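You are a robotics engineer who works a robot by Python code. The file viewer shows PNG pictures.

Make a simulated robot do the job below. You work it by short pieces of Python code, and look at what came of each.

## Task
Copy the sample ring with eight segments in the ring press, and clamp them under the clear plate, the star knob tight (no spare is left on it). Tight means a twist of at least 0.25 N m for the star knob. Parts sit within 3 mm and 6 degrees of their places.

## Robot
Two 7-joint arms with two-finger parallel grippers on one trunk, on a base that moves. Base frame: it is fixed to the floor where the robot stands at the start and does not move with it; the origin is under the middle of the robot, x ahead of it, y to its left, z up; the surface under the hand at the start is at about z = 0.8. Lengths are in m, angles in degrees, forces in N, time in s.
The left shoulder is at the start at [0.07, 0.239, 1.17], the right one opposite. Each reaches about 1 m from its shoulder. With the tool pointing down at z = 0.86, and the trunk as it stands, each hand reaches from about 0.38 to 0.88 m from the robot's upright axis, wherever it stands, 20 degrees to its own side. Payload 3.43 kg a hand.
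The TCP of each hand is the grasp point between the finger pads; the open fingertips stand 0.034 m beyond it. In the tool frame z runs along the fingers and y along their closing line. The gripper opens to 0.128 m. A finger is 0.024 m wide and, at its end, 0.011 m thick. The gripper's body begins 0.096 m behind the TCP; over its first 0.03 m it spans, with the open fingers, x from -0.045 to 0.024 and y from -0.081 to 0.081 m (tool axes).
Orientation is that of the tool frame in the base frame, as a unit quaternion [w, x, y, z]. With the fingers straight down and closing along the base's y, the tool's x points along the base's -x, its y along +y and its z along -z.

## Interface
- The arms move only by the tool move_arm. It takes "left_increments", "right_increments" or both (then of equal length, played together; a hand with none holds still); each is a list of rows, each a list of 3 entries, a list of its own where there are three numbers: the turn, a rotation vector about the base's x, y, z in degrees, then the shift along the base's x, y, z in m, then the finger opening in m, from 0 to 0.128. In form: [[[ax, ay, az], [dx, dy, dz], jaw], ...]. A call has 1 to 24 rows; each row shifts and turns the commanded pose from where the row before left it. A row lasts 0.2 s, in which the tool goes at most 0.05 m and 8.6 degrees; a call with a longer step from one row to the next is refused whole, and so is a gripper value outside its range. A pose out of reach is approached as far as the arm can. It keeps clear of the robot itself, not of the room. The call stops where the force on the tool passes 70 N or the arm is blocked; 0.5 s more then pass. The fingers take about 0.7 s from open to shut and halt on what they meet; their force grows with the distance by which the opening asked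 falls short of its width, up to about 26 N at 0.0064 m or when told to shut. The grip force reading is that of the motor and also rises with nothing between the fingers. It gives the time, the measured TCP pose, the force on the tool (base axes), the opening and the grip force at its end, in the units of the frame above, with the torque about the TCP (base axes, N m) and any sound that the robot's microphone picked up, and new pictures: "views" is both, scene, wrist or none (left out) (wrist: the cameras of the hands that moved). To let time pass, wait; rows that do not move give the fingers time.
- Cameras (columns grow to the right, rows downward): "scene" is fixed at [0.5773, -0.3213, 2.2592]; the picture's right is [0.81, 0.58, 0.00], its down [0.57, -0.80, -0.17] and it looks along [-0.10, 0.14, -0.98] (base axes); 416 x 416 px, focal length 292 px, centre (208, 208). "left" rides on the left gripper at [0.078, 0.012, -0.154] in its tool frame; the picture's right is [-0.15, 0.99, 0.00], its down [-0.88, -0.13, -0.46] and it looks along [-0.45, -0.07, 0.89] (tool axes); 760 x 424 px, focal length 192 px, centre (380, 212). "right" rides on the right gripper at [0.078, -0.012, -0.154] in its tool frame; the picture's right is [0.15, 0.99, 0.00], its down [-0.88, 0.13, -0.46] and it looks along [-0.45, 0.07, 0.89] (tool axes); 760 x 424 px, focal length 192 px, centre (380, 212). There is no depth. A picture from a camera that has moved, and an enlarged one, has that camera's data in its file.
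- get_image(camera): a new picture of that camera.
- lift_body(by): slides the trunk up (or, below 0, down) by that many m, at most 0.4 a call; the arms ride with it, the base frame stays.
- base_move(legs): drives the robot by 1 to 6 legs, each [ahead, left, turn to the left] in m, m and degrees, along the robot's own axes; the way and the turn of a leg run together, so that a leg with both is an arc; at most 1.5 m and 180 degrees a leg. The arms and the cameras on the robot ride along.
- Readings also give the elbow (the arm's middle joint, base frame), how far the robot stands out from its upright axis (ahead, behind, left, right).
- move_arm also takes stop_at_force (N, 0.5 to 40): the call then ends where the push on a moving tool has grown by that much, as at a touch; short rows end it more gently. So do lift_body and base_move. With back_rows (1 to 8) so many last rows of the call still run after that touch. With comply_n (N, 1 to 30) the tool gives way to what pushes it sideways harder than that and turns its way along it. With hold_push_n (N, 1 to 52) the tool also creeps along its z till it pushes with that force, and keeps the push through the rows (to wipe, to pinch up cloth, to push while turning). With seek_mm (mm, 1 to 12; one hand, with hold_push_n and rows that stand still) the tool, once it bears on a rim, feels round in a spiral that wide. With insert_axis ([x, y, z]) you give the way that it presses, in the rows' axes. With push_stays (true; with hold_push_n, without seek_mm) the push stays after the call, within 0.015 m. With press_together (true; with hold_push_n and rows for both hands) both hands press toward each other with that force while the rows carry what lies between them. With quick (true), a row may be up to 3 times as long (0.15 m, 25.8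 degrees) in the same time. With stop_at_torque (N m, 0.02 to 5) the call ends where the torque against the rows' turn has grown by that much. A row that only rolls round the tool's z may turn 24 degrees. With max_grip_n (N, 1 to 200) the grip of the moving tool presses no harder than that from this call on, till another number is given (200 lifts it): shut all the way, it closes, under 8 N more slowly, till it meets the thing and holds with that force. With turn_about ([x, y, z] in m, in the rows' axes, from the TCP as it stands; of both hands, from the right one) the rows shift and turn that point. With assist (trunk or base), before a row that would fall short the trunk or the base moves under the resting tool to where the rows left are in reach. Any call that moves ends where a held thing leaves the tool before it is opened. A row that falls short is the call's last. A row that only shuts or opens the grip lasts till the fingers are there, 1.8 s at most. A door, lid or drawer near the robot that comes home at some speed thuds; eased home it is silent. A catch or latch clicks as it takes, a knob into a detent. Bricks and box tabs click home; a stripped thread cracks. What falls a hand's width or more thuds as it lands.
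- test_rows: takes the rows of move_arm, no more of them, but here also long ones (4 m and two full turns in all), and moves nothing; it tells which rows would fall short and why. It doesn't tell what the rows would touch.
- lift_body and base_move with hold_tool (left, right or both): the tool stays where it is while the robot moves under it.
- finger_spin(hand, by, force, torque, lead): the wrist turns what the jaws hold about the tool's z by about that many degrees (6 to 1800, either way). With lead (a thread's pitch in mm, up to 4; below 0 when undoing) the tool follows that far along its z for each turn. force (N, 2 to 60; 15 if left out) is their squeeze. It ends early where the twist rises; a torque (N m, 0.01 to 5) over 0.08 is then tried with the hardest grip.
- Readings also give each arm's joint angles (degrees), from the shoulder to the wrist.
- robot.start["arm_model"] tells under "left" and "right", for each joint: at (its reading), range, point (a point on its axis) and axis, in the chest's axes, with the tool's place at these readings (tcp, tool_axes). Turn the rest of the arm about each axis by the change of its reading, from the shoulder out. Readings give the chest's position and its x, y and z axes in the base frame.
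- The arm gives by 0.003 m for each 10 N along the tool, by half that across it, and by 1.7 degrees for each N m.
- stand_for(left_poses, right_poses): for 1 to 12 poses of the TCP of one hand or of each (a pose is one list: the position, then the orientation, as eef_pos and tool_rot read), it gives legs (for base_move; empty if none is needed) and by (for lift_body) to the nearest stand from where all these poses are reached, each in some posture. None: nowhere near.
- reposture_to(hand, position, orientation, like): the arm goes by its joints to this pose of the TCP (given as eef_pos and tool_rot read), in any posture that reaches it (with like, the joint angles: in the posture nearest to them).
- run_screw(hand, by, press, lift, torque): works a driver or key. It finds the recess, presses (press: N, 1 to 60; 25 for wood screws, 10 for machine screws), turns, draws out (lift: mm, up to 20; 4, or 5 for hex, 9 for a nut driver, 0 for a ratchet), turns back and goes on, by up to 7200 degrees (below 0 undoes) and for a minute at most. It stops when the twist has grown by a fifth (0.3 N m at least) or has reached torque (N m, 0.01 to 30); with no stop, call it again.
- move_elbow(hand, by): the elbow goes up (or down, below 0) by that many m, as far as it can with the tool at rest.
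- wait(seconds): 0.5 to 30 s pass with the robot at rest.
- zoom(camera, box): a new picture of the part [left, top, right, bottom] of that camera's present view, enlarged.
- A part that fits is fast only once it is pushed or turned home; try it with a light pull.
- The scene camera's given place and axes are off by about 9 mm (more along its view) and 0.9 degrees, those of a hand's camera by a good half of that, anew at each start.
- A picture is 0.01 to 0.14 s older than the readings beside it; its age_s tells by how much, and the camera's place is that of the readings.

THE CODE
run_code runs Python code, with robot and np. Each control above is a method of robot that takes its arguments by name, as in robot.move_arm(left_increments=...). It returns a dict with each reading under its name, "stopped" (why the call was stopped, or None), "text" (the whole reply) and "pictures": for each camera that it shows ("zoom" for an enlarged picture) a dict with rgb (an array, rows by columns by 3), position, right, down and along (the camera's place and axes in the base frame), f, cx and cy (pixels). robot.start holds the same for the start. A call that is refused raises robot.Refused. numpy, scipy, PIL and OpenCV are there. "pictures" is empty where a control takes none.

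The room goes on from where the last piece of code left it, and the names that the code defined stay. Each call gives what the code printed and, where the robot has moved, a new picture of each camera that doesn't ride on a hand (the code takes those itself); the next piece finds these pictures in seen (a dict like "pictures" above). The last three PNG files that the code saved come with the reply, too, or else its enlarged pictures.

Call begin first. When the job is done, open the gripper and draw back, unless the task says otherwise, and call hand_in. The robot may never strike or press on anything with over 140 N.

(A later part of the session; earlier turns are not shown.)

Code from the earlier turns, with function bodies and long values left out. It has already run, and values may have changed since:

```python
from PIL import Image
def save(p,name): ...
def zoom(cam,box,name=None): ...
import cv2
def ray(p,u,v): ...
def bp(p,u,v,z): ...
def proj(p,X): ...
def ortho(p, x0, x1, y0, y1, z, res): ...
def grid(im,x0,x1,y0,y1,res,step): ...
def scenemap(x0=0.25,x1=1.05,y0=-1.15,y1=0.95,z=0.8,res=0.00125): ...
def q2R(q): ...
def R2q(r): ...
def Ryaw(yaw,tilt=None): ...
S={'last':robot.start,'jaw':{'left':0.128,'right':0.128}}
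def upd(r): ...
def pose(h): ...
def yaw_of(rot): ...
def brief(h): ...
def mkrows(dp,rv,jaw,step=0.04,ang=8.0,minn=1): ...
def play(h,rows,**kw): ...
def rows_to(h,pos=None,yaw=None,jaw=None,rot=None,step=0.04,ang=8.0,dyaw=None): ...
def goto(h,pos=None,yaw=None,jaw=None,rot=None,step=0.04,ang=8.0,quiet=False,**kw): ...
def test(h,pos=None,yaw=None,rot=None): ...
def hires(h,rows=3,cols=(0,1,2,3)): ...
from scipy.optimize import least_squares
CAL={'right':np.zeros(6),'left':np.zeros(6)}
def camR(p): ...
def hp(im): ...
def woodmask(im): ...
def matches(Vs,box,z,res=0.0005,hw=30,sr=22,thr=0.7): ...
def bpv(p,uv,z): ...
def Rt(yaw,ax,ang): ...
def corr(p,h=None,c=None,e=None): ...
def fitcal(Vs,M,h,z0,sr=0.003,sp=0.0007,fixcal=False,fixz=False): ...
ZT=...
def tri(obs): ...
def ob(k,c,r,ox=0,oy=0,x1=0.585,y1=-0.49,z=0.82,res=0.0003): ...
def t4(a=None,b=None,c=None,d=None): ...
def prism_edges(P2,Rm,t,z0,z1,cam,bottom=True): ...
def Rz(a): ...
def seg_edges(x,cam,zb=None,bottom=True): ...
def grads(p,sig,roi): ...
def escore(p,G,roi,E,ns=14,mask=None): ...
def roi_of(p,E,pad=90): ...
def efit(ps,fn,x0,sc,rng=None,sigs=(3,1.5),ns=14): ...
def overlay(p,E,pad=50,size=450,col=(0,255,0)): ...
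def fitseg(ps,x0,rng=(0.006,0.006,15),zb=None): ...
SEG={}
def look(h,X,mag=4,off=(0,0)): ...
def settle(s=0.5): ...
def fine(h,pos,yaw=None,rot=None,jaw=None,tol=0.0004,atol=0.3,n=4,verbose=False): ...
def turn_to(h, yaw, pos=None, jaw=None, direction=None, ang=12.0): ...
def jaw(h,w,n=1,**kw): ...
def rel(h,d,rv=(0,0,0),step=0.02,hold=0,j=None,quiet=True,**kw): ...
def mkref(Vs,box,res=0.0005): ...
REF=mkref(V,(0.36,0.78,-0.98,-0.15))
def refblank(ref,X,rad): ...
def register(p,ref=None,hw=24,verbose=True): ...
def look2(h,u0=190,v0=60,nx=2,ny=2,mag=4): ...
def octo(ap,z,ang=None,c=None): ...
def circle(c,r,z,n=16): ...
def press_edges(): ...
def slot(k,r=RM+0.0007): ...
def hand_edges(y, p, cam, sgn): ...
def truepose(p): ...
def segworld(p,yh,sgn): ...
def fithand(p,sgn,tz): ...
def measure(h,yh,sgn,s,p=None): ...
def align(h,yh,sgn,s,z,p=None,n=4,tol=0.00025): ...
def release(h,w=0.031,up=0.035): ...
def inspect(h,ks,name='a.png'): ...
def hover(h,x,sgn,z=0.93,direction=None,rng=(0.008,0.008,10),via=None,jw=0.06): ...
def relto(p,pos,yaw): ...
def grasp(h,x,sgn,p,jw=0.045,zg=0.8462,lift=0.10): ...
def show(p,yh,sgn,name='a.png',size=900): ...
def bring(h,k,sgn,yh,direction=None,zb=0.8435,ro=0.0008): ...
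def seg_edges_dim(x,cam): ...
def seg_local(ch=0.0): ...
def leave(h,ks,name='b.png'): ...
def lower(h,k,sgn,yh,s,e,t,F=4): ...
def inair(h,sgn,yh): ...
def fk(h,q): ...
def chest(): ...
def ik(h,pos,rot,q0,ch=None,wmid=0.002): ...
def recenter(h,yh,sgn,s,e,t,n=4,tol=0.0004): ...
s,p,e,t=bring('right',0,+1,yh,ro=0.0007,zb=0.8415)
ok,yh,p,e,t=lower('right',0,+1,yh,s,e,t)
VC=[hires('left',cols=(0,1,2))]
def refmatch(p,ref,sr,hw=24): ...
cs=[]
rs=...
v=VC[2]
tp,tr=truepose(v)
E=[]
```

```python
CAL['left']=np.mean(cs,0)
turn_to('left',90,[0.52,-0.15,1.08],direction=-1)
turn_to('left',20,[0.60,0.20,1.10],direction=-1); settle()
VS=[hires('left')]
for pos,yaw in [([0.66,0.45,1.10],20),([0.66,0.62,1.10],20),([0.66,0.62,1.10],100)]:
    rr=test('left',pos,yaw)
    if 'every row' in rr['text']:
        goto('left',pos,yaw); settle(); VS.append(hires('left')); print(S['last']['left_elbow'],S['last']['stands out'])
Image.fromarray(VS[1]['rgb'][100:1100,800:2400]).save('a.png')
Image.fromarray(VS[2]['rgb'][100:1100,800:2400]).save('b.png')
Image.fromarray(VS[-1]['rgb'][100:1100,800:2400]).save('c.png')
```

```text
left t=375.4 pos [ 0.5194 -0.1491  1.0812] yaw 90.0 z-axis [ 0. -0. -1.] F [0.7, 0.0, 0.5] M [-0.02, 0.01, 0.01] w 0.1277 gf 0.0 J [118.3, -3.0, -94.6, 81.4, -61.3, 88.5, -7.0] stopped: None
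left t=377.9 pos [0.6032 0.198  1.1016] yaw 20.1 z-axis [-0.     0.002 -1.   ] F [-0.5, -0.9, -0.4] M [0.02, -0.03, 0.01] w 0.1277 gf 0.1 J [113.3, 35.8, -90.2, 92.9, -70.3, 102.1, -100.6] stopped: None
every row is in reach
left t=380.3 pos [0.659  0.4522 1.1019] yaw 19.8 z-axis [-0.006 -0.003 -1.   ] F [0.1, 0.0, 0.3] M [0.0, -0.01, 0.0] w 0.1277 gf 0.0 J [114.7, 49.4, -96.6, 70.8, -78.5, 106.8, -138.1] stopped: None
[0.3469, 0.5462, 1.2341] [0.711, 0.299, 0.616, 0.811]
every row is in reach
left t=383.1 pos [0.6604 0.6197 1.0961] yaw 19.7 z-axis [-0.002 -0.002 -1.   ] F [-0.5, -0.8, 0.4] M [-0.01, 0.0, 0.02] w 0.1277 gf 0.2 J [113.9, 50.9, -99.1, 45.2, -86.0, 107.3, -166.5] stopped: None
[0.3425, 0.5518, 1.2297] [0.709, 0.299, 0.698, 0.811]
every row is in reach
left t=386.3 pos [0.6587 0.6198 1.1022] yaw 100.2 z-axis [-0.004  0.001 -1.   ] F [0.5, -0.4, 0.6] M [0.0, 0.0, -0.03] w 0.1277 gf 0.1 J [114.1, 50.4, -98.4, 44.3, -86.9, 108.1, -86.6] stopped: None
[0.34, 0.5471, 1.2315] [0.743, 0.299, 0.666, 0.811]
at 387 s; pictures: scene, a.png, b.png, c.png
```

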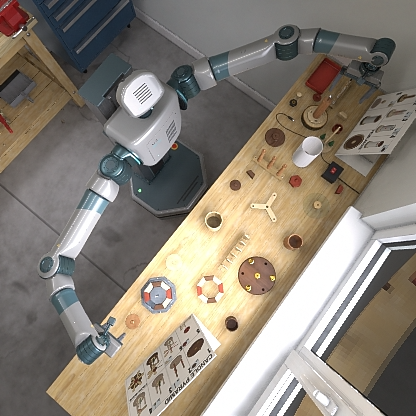

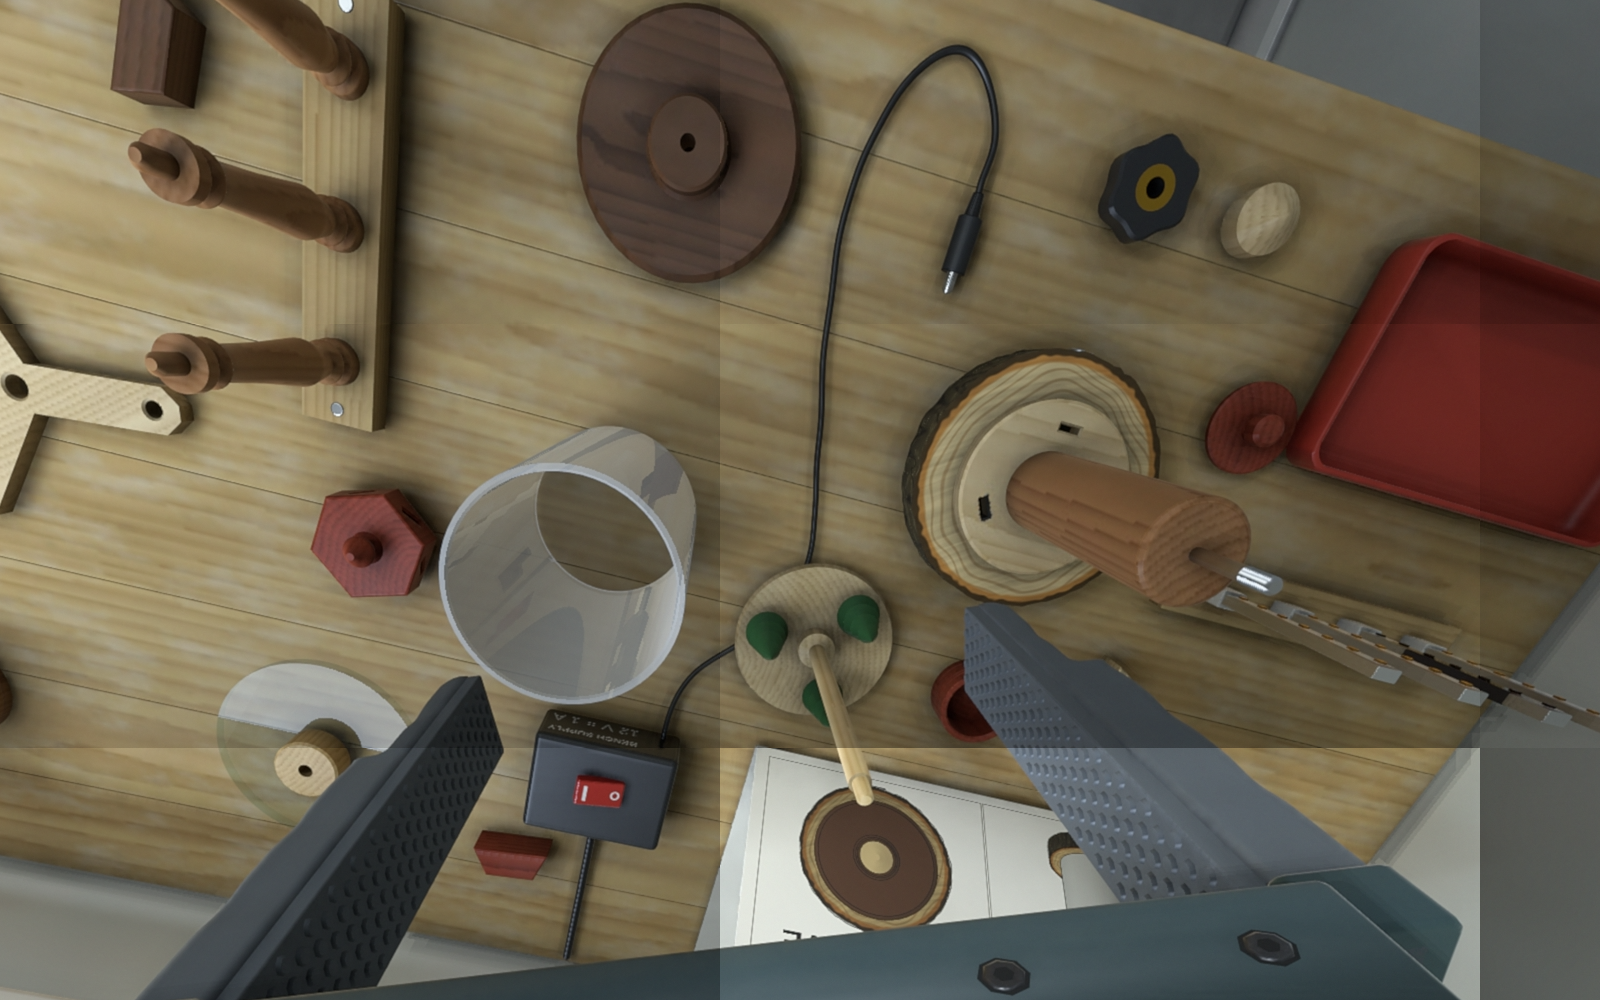

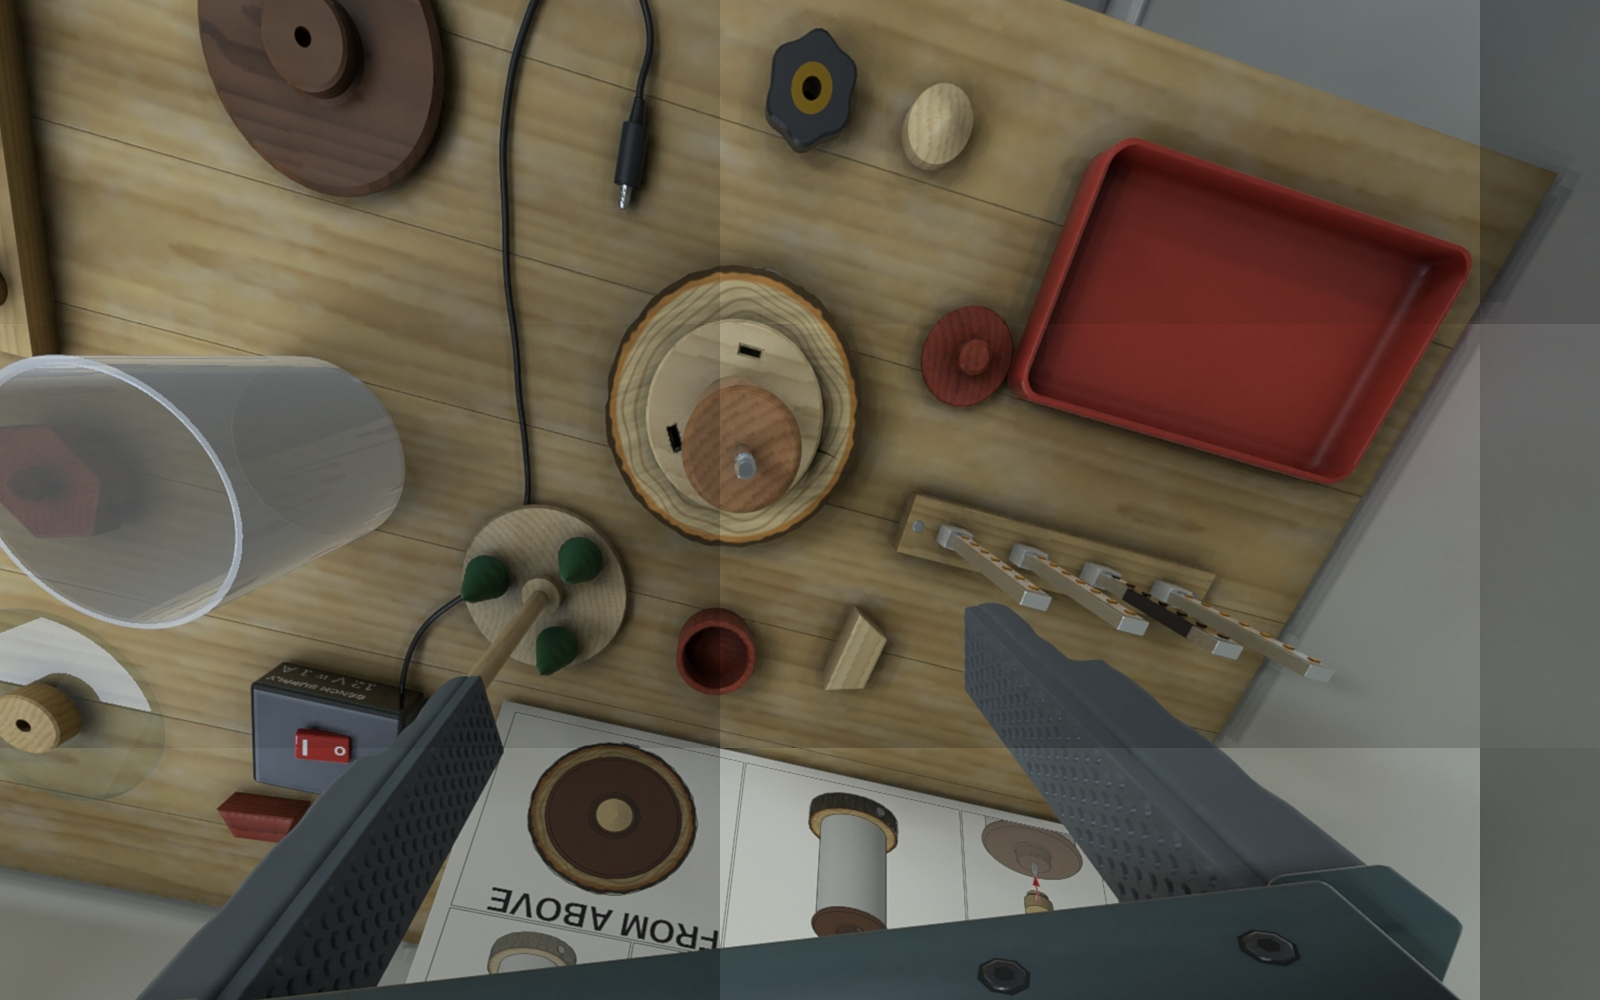

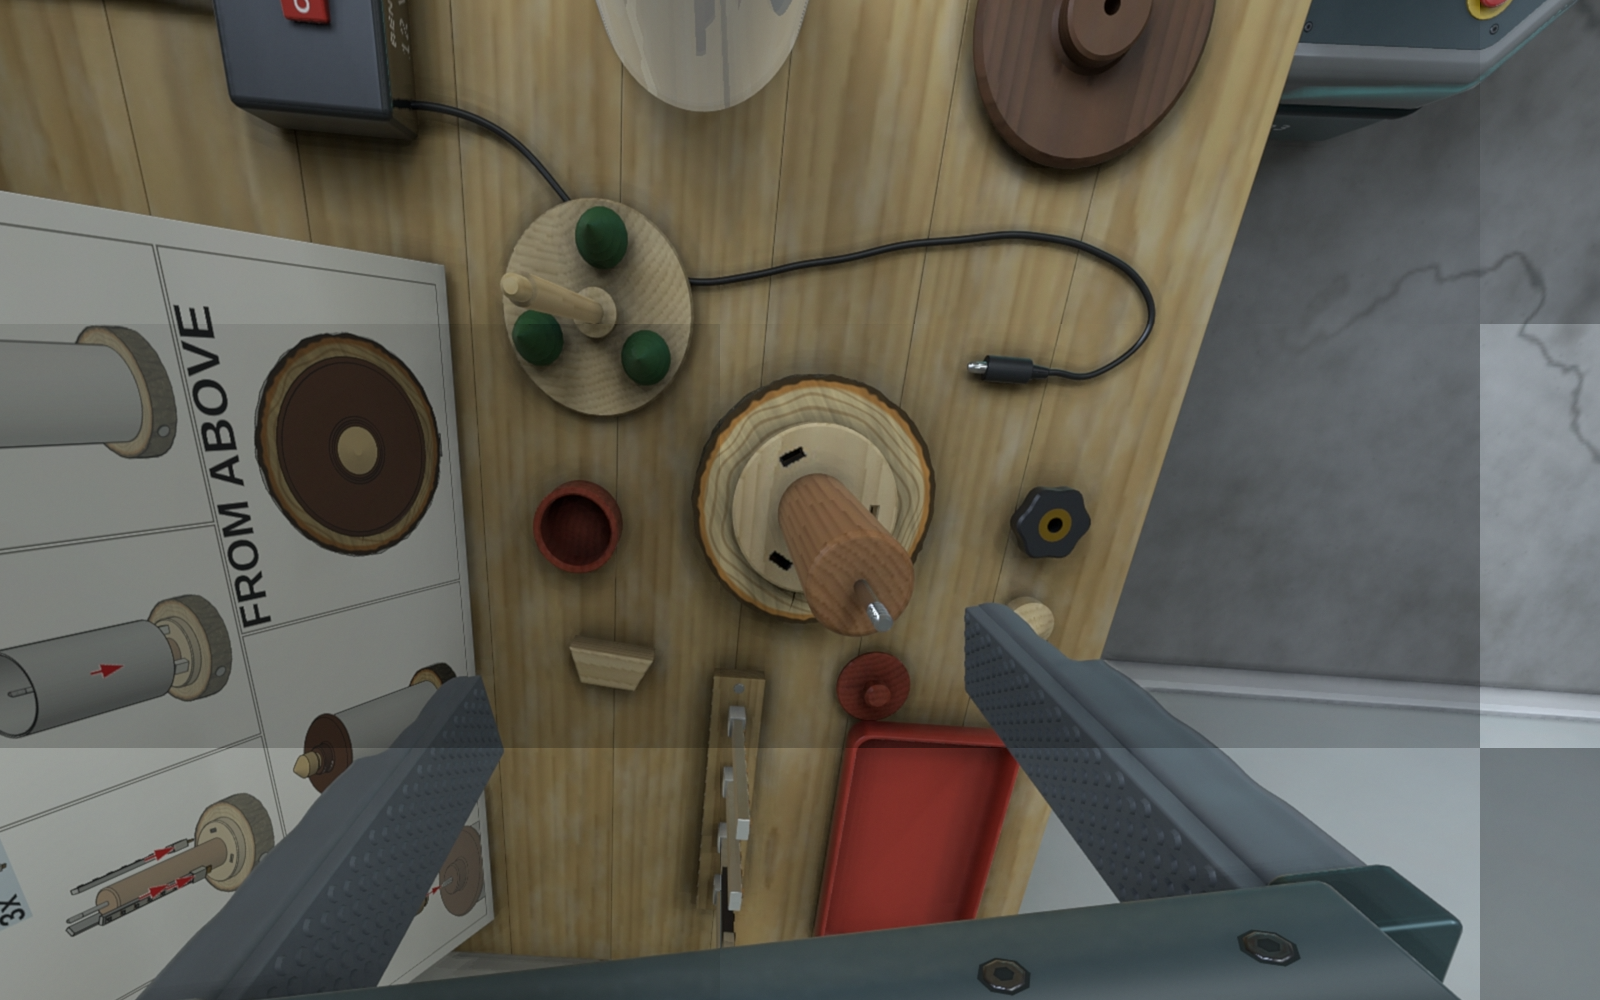

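```python
ca,cb,cc=corr(VS[1]),corr(VS[2]),corr(VS[3])
def T(*obs):
    X,e=tri([(c_,u+800,v+100) for c_,u,v in obs]); return X.round(4),e
print('stem rod top',T((ca,1275,584),(cb,745,466),(cc,881,621)))
print('stick top',T((ca,866,797),(cc,512,288)))
print('LED1 top',T((ca,1385,676),(cb,1036,602),(cc,742,830)))
print('LED2 top',T((cb,1133,626),(cc,735,902)))
print('red cup rim',T((cb,716,657),(cc,576,531)))
print('tube rim',T((ca,562,582),(cb,95,490)))
print('knob top',T((ca,1155,187),(cb,811,88),(cc,1055,525)))
print('finial top',T((ca,1273,218),(cb,945,125)))
print('plate hub top',T((ca,305,770),(cb,23,725)))
print('poster corner',T((ca,757,749),(cb,504,703),(cc,446,265)))
print('poster panel corner',T((cb,678,964),(cc,243,633)))
print('poster panel pt',T((cb,451,907),(cc,156,245)))
print('poster bottom',T((cb,745,763),(cc,459,581)))
x4,o=fitseg([cb,cc],[0.727,0.71,-88],(0.012,0.012,10)); SEG['L4']=x4; Image.fromarray(np.hstack(o)).save('a.png')
for yaw in (x4[2]+90,x4[2]+270):
    print(yaw, robot.stand_for(left_poses=[[float(x4[0]),float(x4[1]),z]+R2q(Ryaw(yaw)) for z in (0.846,1.08)])['text'])
```

```text
stem rod top (array([0.609 , 0.6147, 1.0281]), [[-3.3, 1.8], [3.5, 3.8], [5.1, -1.8]])
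stick top (array([0.7267, 0.5262, 0.9912]), [[-1.1, 1.0], [1.7, 1.5]])
LED1 top (array([0.6457, 0.7486, 0.945 ]), [[0.1, 0.9], [2.1, 0.9], [1.0, -2.2]])
LED2 top (array([0.6474, 0.7913, 0.9473]), [[1.9, 2.1], [1.2, -2.0]])
red cup rim (array([0.7399, 0.6317, 0.8235]), [[1.3, 1.5], [1.2, -1.7]])
tube rim (array([0.6684, 0.3925, 0.9713]), [[0.2, -1.2], [-0.1, 1.3]])
knob top (array([0.4716, 0.6206, 0.8233]), [[0.2, 0.5], [1.5, 1.0], [1.0, -1.6]])
finial top (array([0.4708, 0.6826, 0.8196]), [[-0.5, 0.8], [0.3, -0.9]])
plate hub top (array([0.8633, 0.2247, 0.8319]), [[0.3, -1.1], [-0.3, 1.2]])
poster corner (array([0.8008, 0.5064, 0.8109]), [[0.7, -1.3], [-0.2, 0.8], [-0.9, -0.6]])
poster panel corner (array([0.833 , 0.6348, 0.989 ]), [[5.6, 9.9], [9.5, -10.6]])
poster panel pt (array([0.8718, 0.5119, 0.9245]), [[0.9, 1.0], [1.0, -1.7]])
poster bottom (array([0.8132, 0.6657, 0.8106]), [[1.1, 1.3], [1.1, -1.6]])
seg [  0.7242   0.715  -98.3947] score 1.183
-8.394712586456677 legs: [[0.15, 0.15, 0.0]]
by: 0.1
171.60528741354332 legs: [[0.15, 0.15, 0.0]]
by: 0.1
at 387 s; pictures: scene, a.png
```

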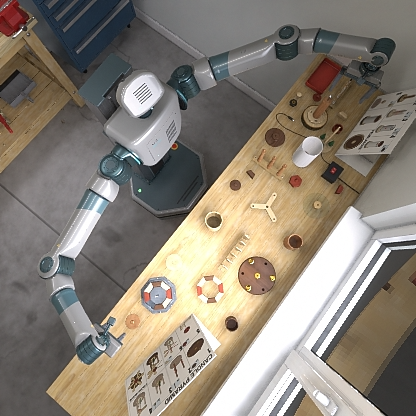

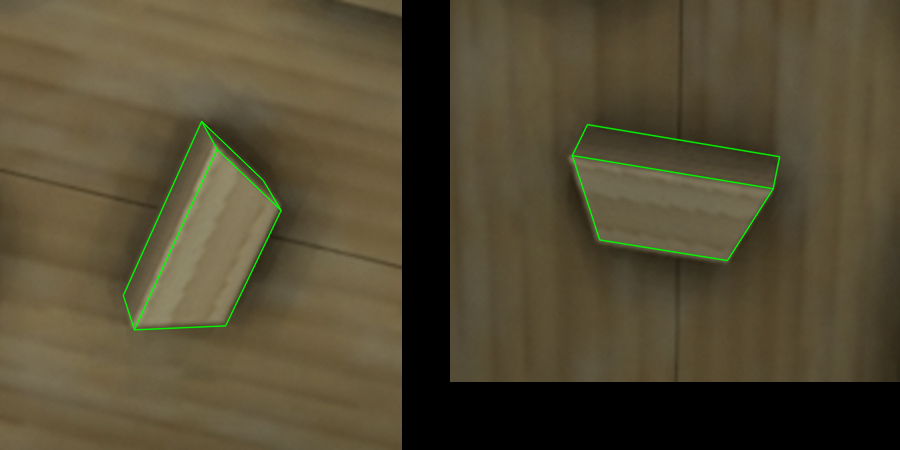

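```python
OBS={'stem':[0.609,0.615,1.028],'stick':[0.727,0.526,0.991],'tube':[0.668,0.43,0.971],'led':[0.646,0.75,0.947],'led4':[0.65,0.88,0.947]}
def segd(a,b,p):
    t=np.clip((p-a)@(b-a)/((b-a)@(b-a)),0,1); return np.linalg.norm(a+t*(b-a)-p)
def clear(pts):
    return {k:round(float(min(segd(pts[3],pts[5],np.array(v)),segd(pts[1],pts[3],np.array(v)))),3) for k,v in OBS.items()}
def armclear(h):
    cp,cR=chest(); _,_,pts=fk(h,S['last'][h+'_joint angles']); pts=pts@cR.T+cp; return clear(pts),pts[3].round(3)
print(armclear('left'))
for bx,by,bz in [(0.05,0.15,1.17),(0.05,0.2,1.22),(0.05,0.15,1.25)]:
    ch=(np.array([bx,by,bz]),np.eye(3))
    for pos in ([0.724,0.715,0.846],[0.724,0.715,1.10],[0.4716,0.62,0.85]):
        q,er,pts,mg=ik('left',pos,Ryaw(171.6),np.array([110,50,-95,60,-85,100,0.]),ch); print((bx,by,bz),pos,q.round(0),'%.3f'%er,round(mg),pts[3].round(2),clear(pts))
```

```text
({'stem': 0.281, 'stick': 0.363, 'tube': 0.389, 'led': 0.4, 'led4': 0.464}, array([0.342, 0.551, 1.233]))
(0.05, 0.15, 1.17) [0.724, 0.715, 0.846] [ 83.  54. -93.  61. -89.  81.  -2.] 0.000 34 [0.39 0.72 1.14] {'stem': 0.124, 'stick': 0.21, 'tube': 0.309, 'led': 0.15, 'led4': 0.219}
(0.05, 0.15, 1.17) [0.724, 0.715, 1.1] [ 113.   51. -108.   55.  -78.   99.   -5.] 0.000 16 [0.39 0.7  1.28] {'stem': 0.299, 'stick': 0.388, 'tube': 0.448, 'led': 0.372, 'led4': 0.408}
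(0.05, 0.15, 1.17) [0.4716, 0.62, 0.85] [ 64.  82. -76. 123. -99.  82.  32.] 0.000 21 [0.2  0.81 1.14] {'stem': 0.149, 'stick': 0.288, 'tube': 0.296, 'led': 0.258, 'led4': 0.345}
(0.05, 0.2, 1.22) [0.724, 0.715, 0.846] [ 78.  52. -92.  65. -92.  77.   5.] 0.000 38 [0.4  0.76 1.16] {'stem': 0.137, 'stick': 0.21, 'tube': 0.311, 'led': 0.152, 'led4': 0.217}
(0.05, 0.2, 1.22) [0.724, 0.715, 1.1] [ 109.   52. -105.   67.  -79.   94.    5.] 0.000 21 [0.39 0.76 1.3 ] {'stem': 0.319, 'stick': 0.393, 'tube': 0.464, 'led': 0.38, 'led4': 0.408}
(0.05, 0.2, 1.22) [0.4716, 0.62, 0.85] [  62.   76.  -81.  125. -106.   79.   41.] 0.000 19 [0.24 0.85 1.16] {'stem': 0.149, 'stick': 0.288, 'tube': 0.296, 'led': 0.258, 'led4': 0.344}
(0.05, 0.15, 1.25) [0.724, 0.715, 0.846] [ 74.  51. -89.  55. -92.  75.  -4.] 0.000 40 [0.4  0.7  1.17] {'stem': 0.127, 'stick': 0.21, 'tube': 0.309, 'led': 0.155, 'led4': 0.224}
(0.05, 0.15, 1.25) [0.724, 0.715, 1.1] [ 104.   54. -103.   61.  -82.   93.   -2.] 0.000 22 [0.39 0.72 1.31] {'stem': 0.316, 'stick': 0.393, 'tube': 0.46, 'led': 0.384, 'led4': 0.417}
(0.05, 0.15, 1.25) [0.4716, 0.62, 0.85] [  52.   79.  -75.  119. -107.   74.   32.] 0.000 25 [0.21 0.81 1.19] {'stem': 0.149, 'stick': 0.288, 'tube': 0.296, 'led': 0.258, 'led4': 0.345}
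at 387 s; pictures: none, as the robot has not moved
```

```python
r=upd(robot.lift_body(by=0.10,hold_tool='left')); brief('left'); brief('right')
r=upd(robot.base_move(legs=[[0.05,0.15,0]],hold_tool='left')); print(r['text'])
```

```text
left t=389.0 pos [0.6589 0.6209 1.1001] yaw 100.1 z-axis [-0.006  0.002 -1.   ] F [-0.2, -0.1, -0.1] M [0.0, 0.03, -0.02] w 0.1277 gf 0.1 J [108.2, 56.0, -102.5, 54.8, -83.5, 98.1, -81.7] stopped: None
right t=389.0 pos [ 0.4407 -0.7632  1.0999] yaw -91.8 z-axis [-0.001 -0.001 -1.   ] F [0.0, 0.0, -0.1] M [0.01, -0.04, 0.0] w 0.0599 gf 0.2 J [98.1, 85.4, -77.7, 73.9, -95.3, 109.6, -100.5] stopped: None
time: 392.9
left_eef_pos: [0.6582, 0.6208, 1.1017]
left_tool_rot: [0.0, 0.766, -0.642, -0.002]
left_ft_force: [0.1, 0.2, 0.5]
left_moment: [0.01, -0.03, -0.02]
left_grip_width: 0.1277
left_grip_force: 0.0
left_joint angles: [110.5, 60.3, -100.7, 88.4, -80.3, 97.5, -52.1]
left_elbow: [0.3474, 0.7481, 1.289]
right_eef_pos: [0.4905, -0.6121, 1.1015]
right_tool_rot: [0.001, 0.718, 0.696, 0.0]
right_ft_force: [0.7, 0.6, 0.7]
right_moment: [0.01, 0.0, -0.02]
right_grip_width: 0.0599
right_grip_force: 0.1
right_joint angles: [98.1, 85.5, -77.7, 74.1, -95.2, 109.5, -100.4]
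right_elbow: [0.1813, -0.513, 1.2273]
trunk travel left (down, up): [-0.692, 0.248]
robot x, y, heading: [0.0514, 0.1456, 0.3]
stands out: [0.692, 0.299, 0.67, 0.811]
chest position: [0.052, 0.1509, 1.2108]
chest axes: [[1.0, 0.0002, -0.0027], [-0.0002, 1.0, 0.0006], [0.0027, -0.0006, 1.0]]
stops so far: 1, the hardest at 71 N
at 393 s; pictures: scene
```

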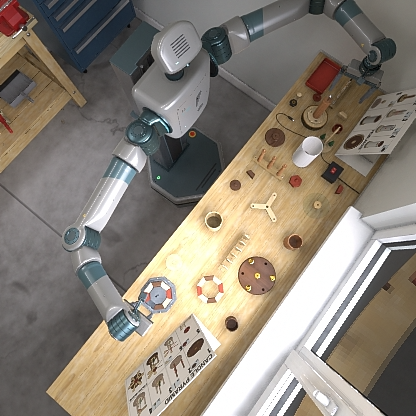

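```python
x=SEG['L4']; yaw=x[2]-90
turn_to('left',yaw,[x[0],x[1],1.10],jaw=0.05,direction=+1); goto('left',[x[0],x[1],1.09],yaw,quiet=True); print(armclear('left'))
test('left',[x[0],x[1],0.846],yaw)
settle(); p=look('left',[x[0],x[1],0.82],4); x,o=fitseg([corr(p)],x,(0.008,0.008,8)); yaw=x[2]-90
for z in (1.02,0.96,0.92):
    r=goto('left',[x[0],x[1],z],yaw,step=0.015,stop_at_force=5); cl=armclear('left'); print(cl)
    if r['stopped'] or cl[0]['stem']<0.10: break
settle(); p=look('left',[x[0],x[1],0.82],4); x,o=fitseg([corr(p)],x,(0.004,0.004,5)); Image.fromarray(o[0]).save('c.png')
save(robot.get_image(camera='left')['pictures']['left'],'a.png')
zoom('scene',[290,50,400,160],'b.png');
```

```text
left t=395.2 pos [0.7248 0.7144 1.1002] yaw 171.7 z-axis [-0.006 -0.002 -1.   ] F [0.2, 0.5, -0.8] M [-0.03, -0.01, -0.03] w 0.05 gf 0.0 J [108.5, 53.7, -103.4, 60.4, -81.2, 96.8, -2.4] stopped: None
({'stem': 0.303, 'stick': 0.385, 'tube': 0.451, 'led': 0.37, 'led4': 0.403}, array([0.384, 0.721, 1.288]))
every row is in reach
seg [  0.723    0.7154 -98.09  ] score 1.702
left t=399.9 pos [0.7232 0.7167 1.0169] yaw 171.6 z-axis [ 0.002 -0.    -1.   ] F [-0.8, -0.5, -0.3] M [-0.01, 0.02, 0.0] w 0.05 gf 0.1 J [101.2, 56.1, -103.4, 64.3, -82.7, 88.7, -0.9] stopped: None
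({'stem': 0.251, 'stick': 0.327, 'tube': 0.406, 'led': 0.31, 'led4': 0.347}, array([0.38 , 0.73 , 1.256]))
left t=402.6 pos [0.7228 0.7166 0.962 ] yaw 172.2 z-axis [ 0. -0. -1.] F [0.3, 0.5, -0.4] M [0.01, -0.01, 0.03] w 0.05 gf 0.1 J [96.4, 56.3, -104.6, 64.9, -82.9, 82.8, -0.1] stopped: None
({'stem': 0.211, 'stick': 0.284, 'tube': 0.371, 'led': 0.261, 'led4': 0.304}, array([0.383, 0.731, 1.236]))
left t=404.9 pos [0.7236 0.7147 0.9204] yaw 171.6 z-axis [ 0.     0.002 -1.   ] F [0.8, 0.1, -0.1] M [-0.01, 0.04, 0.01] w 0.05 gf 0.0 J [92.3, 55.7, -104.5, 64.3, -83.3, 79.0, -0.6] stopped: None
({'stem': 0.18, 'stick': 0.252, 'tube': 0.345, 'led': 0.223, 'led4': 0.274}, array([0.387, 0.728, 1.217]))
seg [  0.7231   0.7156 -98.327 ] score 1.565
at 405 s; pictures: scene, c.png, a.png, b.png
```

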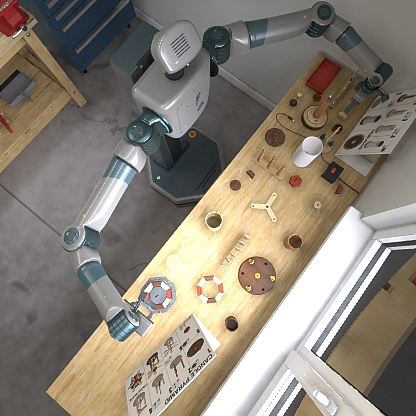

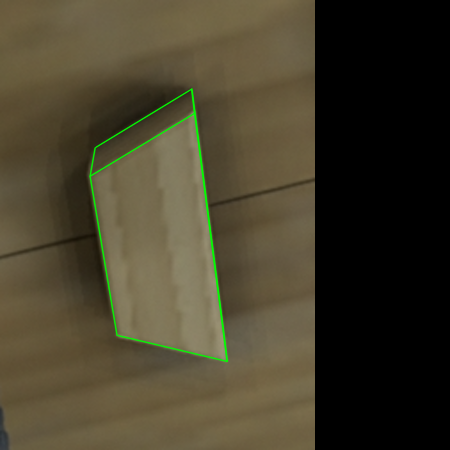

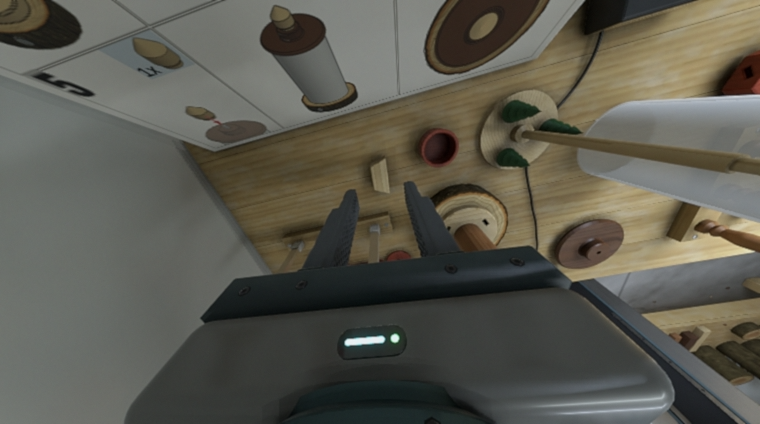

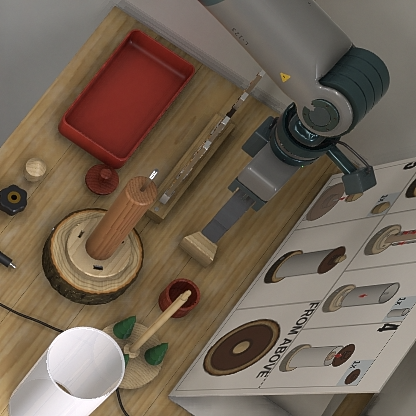

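```python
r=goto('left',[x[0],x[1],0.874],x[2]-90,jaw=0.042,step=0.01,stop_at_force=4); print(armclear('left'))
if not r['stopped']:
    settle(); p=look('left',[x[0],x[1],0.82],4); x,o=fitseg([corr(p)],x,(0.003,0.003,3))
    yhL=grasp('left',x,+1,p,jw=0.042,lift=0.255); print(armclear('left'))
```

```text
left t=407.7 pos [0.7228 0.7139 0.8735] yaw 171.6 z-axis [-0.002  0.002 -1.   ] F [0.3, 0.6, -1.4] M [0.03, 0.01, 0.02] w 0.0419 gf 0.0 J [87.6, 54.6, -104.4, 62.2, -83.5, 74.8, -1.4] stopped: None
({'stem': 0.149, 'stick': 0.225, 'tube': 0.322, 'led': 0.181, 'led4': 0.241}, array([0.393, 0.723, 1.195]))
seg [  0.7233   0.7155 -98.5448] score 1.221
seg [  0.7244   0.7155 -98.4038] 1.22
left t=412.5 pos [0.7253 0.7153 0.8479] yaw 171.5 z-axis [ 0.003  0.008 -1.   ] F [-0.2, 0.3, 1.8] M [-0.01, 0.0, 0.0] w 0.0206 gf 25.8 J [85.1, 53.6, -104.4, 60.6, -83.9, 72.3, -1.8] stopped: None
z [0.8479 0.8479 0.8479 0.8462]
left t=416.1 pos [0.7242 0.7158 1.1016] yaw 171.5 z-axis [ 0.003  0.008 -1.   ] F [0.0, -0.2, -0.6] M [-0.07, -0.04, 0.02] w 0.0206 gf 26.2 J [108.2, 54.1, -102.5, 61.3, -82.3, 96.9, -1.9] stopped: None
in hand tx -0.17 score 1.07
({'stem': 0.311, 'stick': 0.395, 'tube': 0.458, 'led': 0.381, 'led4': 0.413}, array([0.384, 0.72 , 1.293]))
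at 416 s; pictures: scene, a.png
```

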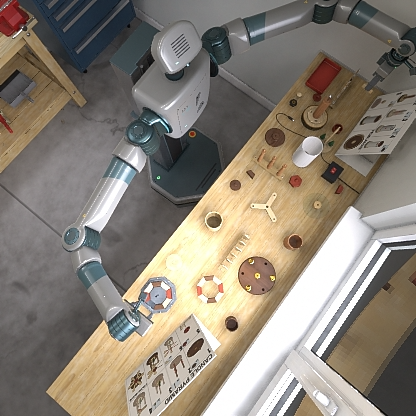

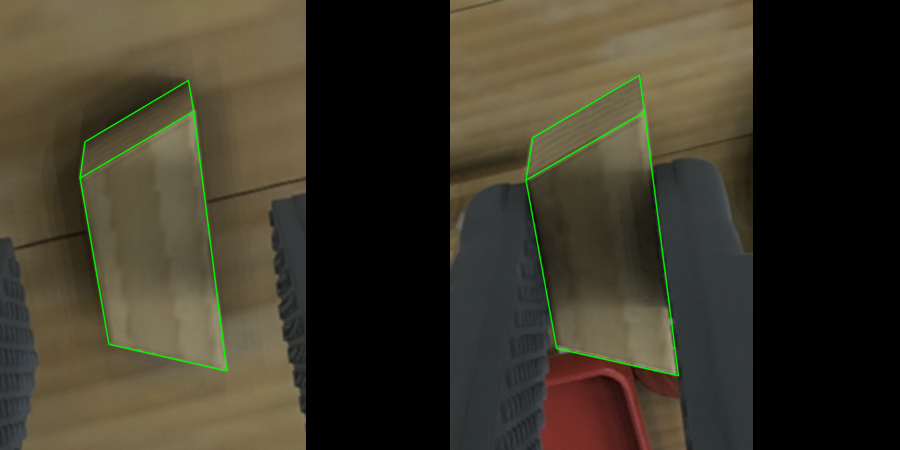

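```python
goto('left',[0.66,0.35,1.10],171.6); goto('left',[0.60,0.15,1.10],171.6)
r=upd(robot.base_move(legs=[[0,-0.16,0]])); print(r['stopped'],r['chest position'],r['robot x, y, heading']); brief('left'); brief('right')
r=upd(robot.lift_body(by=-0.07,hold_tool='left')); brief('right')
goto('left',[0.545,-0.015,1.0],171.6)
test('left',[0.545,-0.015,0.846],171.6)
goto('left',[0.545,-0.015,0.90],171.6,step=0.02); settle()
save(look2('left',u0=140,v0=40,mag=3),'a.png')
```

```text
left t=418.8 pos [0.6596 0.3486 1.1002] yaw 171.7 z-axis [-0.    -0.002 -1.   ] F [0.3, -0.1, 0.3] M [-0.03, 0.01, -0.02] w 0.0206 gf 26.0 J [110.0, 37.5, -100.0, 98.6, -74.1, 89.8, 51.4] stopped: None
left t=420.5 pos [0.6007 0.1512 1.1012] yaw 171.7 z-axis [ 0.002 -0.002 -1.   ] F [-0.8, 0.7, 0.3] M [0.0, 0.01, -0.01] w 0.0206 gf 25.8 J [110.8, 16.3, -97.7, 99.5, -70.7, 85.0, 72.7] stopped: None
None [0.053, -0.0127, 1.2128] [0.0506, -0.0097, 0.2]
left t=422.8 pos [ 0.6012 -0.0119  1.1031] yaw 171.7 z-axis [-0.    -0.004 -1.   ] F [-0.2, 0.6, -0.5] M [-0.02, 0.01, 0.02] w 0.0206 gf 26.4 J [110.7, 16.3, -97.7, 99.5, -70.7, 85.0, 72.7] stopped: None
right t=422.8 pos [ 0.4922 -0.7737  1.1019] yaw -91.8 z-axis [ 0.001 -0.001 -1.   ] F [0.4, -0.2, -0.2] M [-0.02, 0.04, 0.05] w 0.0599 gf 0.0 J [97.0, 85.6, -76.4, 74.5, -95.3, 109.7, -100.1] stopped: None
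right t=424.6 pos [ 0.4902 -0.776   1.0313] yaw -91.8 z-axis [ 0.001 -0.001 -1.   ] F [-0.4, 0.3, -1.1] M [-0.01, 0.01, 0.0] w 0.0599 gf 0.1 J [99.3, 85.5, -78.7, 74.4, -95.2, 109.8, -100.1] stopped: None
left t=426.1 pos [ 0.543  -0.0165  0.9982] yaw 171.7 z-axis [-0.    -0.002 -1.   ] F [0.2, -0.1, 0.2] M [0.0, -0.03, -0.04] w 0.0206 gf 25.6 J [109.8, 16.8, -98.7, 110.8, -73.3, 80.7, 82.9] stopped: None
every row is in reach
left t=427.6 pos [ 0.5447 -0.0131  0.8999] yaw 171.7 z-axis [-0.    -0.002 -1.   ] F [-0.8, -0.1, 0.3] M [0.0, -0.03, -0.04] w 0.0206 gf 26.4 J [101.8, 16.1, -105.1, 112.4, -83.9, 74.7, 85.7] stopped: None
at 428 s; pictures: scene, a.png
```

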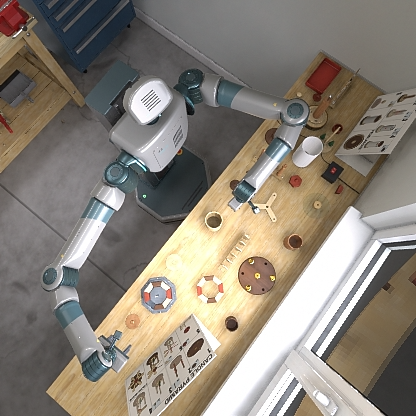

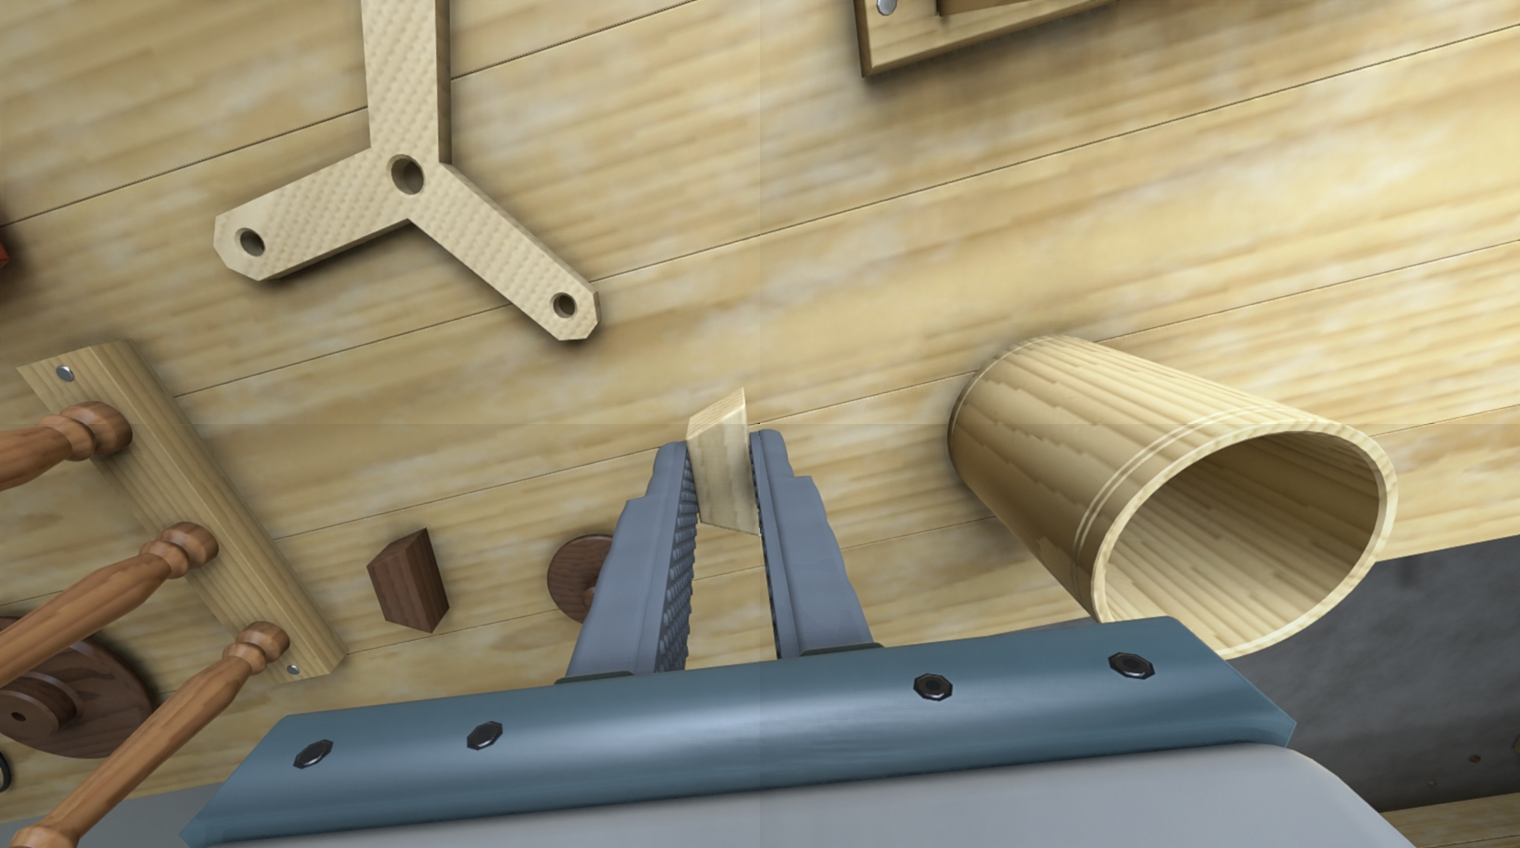

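```python
rel('left',[0,0,0.853-pose('left')[0][2]],step=0.012,stop_at_force=4)
r=rel('left',[0,0,-0.011],step=0.0012,stop_at_force=4,quiet=False)
jaw('left',0.04); rel('left',[0,0,0.03],step=0.008); rel('left',[0,0,0.17],step=0.04,quiet=False)
goto('left',[0.70,0.15,1.06],171.6,jaw=0.10)
turn_to('left',90,[0.80,0.20,1.04],direction=-1); settle()
VP=[look2('left',u0=190,v0=60)]
save(VP[0],'a.png'); print(armclear('left'))
```

```text
STOPPED stopped in row 9 (left hand): the force on the tool changed by as much as was asked; the commanded pose now lies on the row's line, as far along as the tool got
left t=432.8 pos [ 0.5463 -0.0123  0.8488] yaw 171.7 z-axis [-0.    -0.002 -1.   ] F [-0.8, -0.2, 0.4] M [-0.02, 0.02, -0.02] w 0.0206 gf 25.8 J [97.2, 15.5, -108.0, 111.6, -89.5, 72.3, 86.6] stopped: stopped in row 9 (left hand): the force on the tool changed by as much as was asked; the commanded pose now lies on the row's line, as far along as the tool got
left t=436.1 pos [ 0.5468 -0.0111  1.0482] yaw 171.7 z-axis [-0.002 -0.002 -1.   ] F [0.4, 0.4, -0.4] M [0.01, 0.05, 0.03] w 0.0396 gf 0.1 J [112.7, 17.6, -95.3, 108.3, -69.0, 84.8, 80.5] stopped: None
left t=437.9 pos [0.7025 0.1469 1.0619] yaw 171.4 z-axis [-0.006  0.002 -1.   ] F [-0.2, 0.1, 0.3] M [-0.02, 0.04, 0.02] w 0.0994 gf 0.1 J [109.8, 29.4, -98.0, 86.4, -72.8, 93.0, 47.6] stopped: None
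left t=440.9 pos [0.7978 0.2001 1.0375] yaw 90.0 z-axis [ 0.001  0.001 -1.   ] F [0.3, 0.8, 0.5] M [0.01, -0.04, -0.01] w 0.0994 gf 0.1 J [102.4, 25.1, -93.1, 62.9, -81.0, 96.9, -51.9] stopped: None
({'stem': 0.324, 'stick': 0.346, 'tube': 0.299, 'led': 0.484, 'led4': 0.59}, array([0.511, 0.382, 1.231]))
at 441 s; pictures: scene, a.png
```

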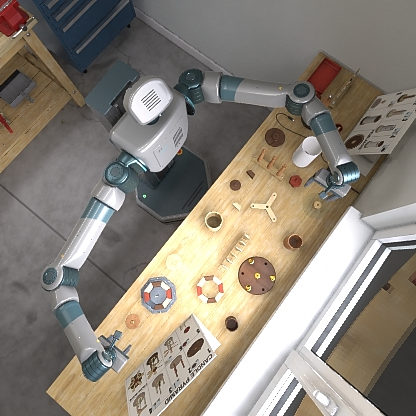

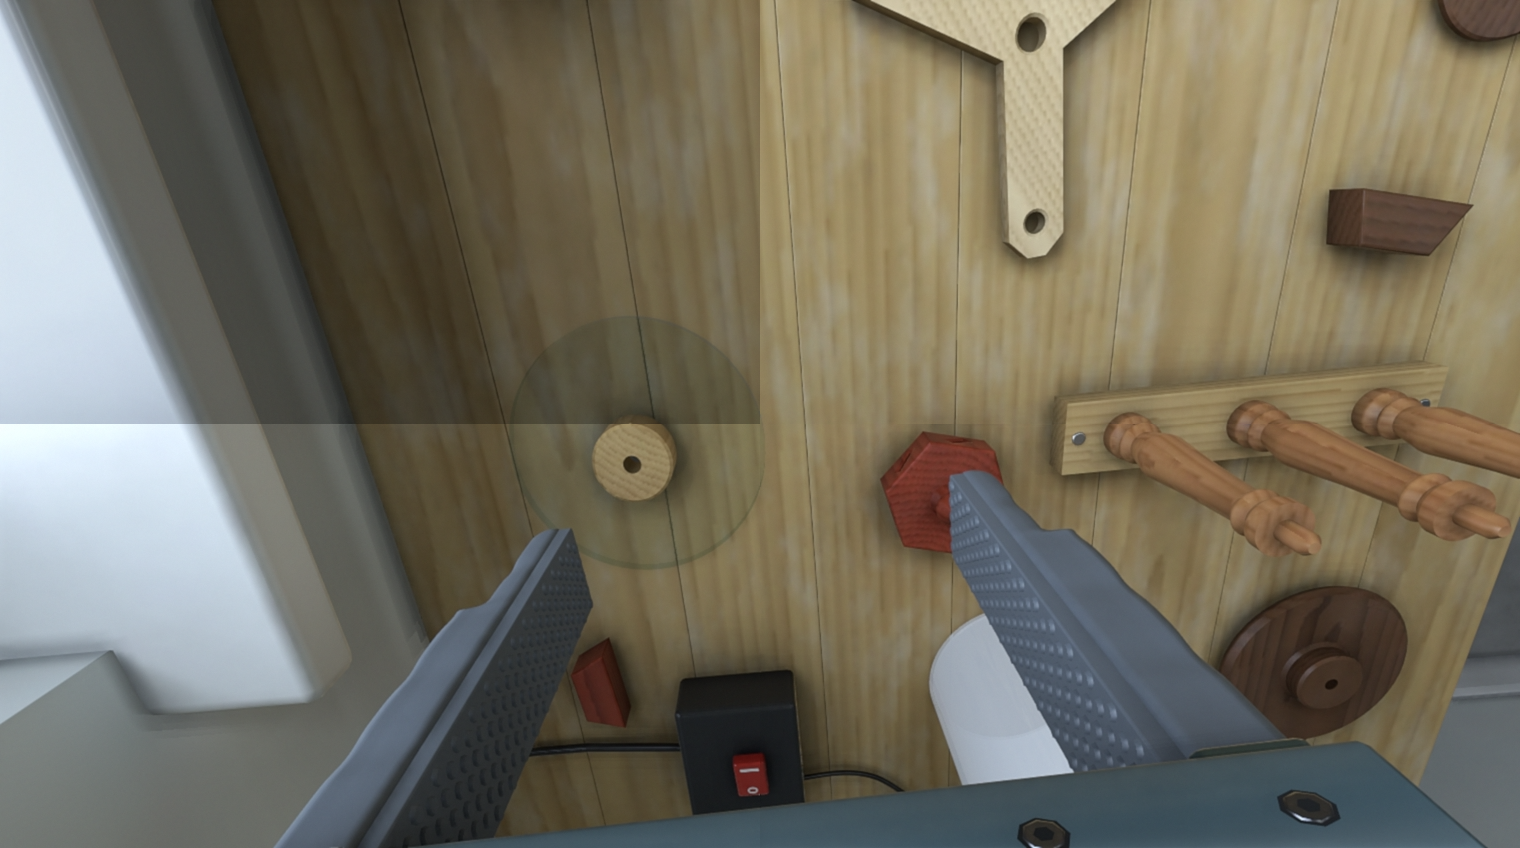

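```python
goto('right',[0.50,-0.50,1.02],-100,jaw=0.06)
turn_to('right',-140,[0.54,-0.25,1.01],direction=-1)
x,p,o=hover('right',[0.546,-0.012,261.7],+1,z=0.99,rng=(0.006,0.006,6),direction=-1); Image.fromarray(o).save('c.png')
yh=grasp('right',x,+1,p,lift=0.15,jw=0.044)
if yh is not None: yh=inair('right',+1,yh)
```

```text
right t=443.8 pos [ 0.5019 -0.4996  1.0226] yaw -100.1 z-axis [ 0.     0.003 -1.   ] F [-0.4, 0.0, -1.3] M [0.02, 0.01, -0.01] w 0.0599 gf 0.1 J [93.3, 80.6, -75.1, 116.4, -81.2, 105.7, -43.0] stopped: None
right t=445.9 pos [ 0.5387 -0.2501  1.0073] yaw -140.0 z-axis [ 0.001 -0.002 -1.   ] F [-0.4, -0.5, 0.0] M [0.01, -0.02, -0.01] w 0.0599 gf 0.0 J [95.6, 50.1, -78.8, 123.4, -78.5, 100.9, 34.8] stopped: None
right t=448.7 pos [ 0.5455 -0.0123  0.992 ] yaw 171.9 z-axis [-0.002 -0.002 -1.   ] F [0.5, 0.6, 0.0] M [0.02, 0.03, 0.02] w 0.0599 gf 0.0 J [96.7, 17.8, -84.4, 111.8, -81.4, 94.8, 102.8] stopped: None
seg [ 5.46400e-01 -1.29000e-02  2.61046e+02] score 1.474
seg [ 5.48500e-01 -1.21000e-02  2.61967e+02] 1.25
right t=455.6 pos [ 0.5461 -0.0138  0.8476] yaw 171.7 z-axis [-0.    -0.002 -1.   ] F [-0.1, 1.0, -0.2] M [0.0, -0.02, 0.02] w 0.0203 gf 25.8 J [85.4, 18.0, -94.0, 112.0, -96.3, 86.7, 102.6] stopped: None
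z [0.8476 0.8476 0.8473 0.8462]
right t=458.5 pos [ 0.5471 -0.0109  0.9968] yaw 171.7 z-axis [-0.    -0.002 -1.   ] F [-0.7, -0.3, -0.1] M [-0.01, 0.0, -0.01] w 0.0203 gf 25.7 J [98.5, 17.7, -84.8, 110.8, -79.9, 94.4, 102.1] stopped: None
in hand tx -0.87 score 0.81
in hand tx -0.87 score 0.81
at 459 s; pictures: scene, c.png, a.png
```

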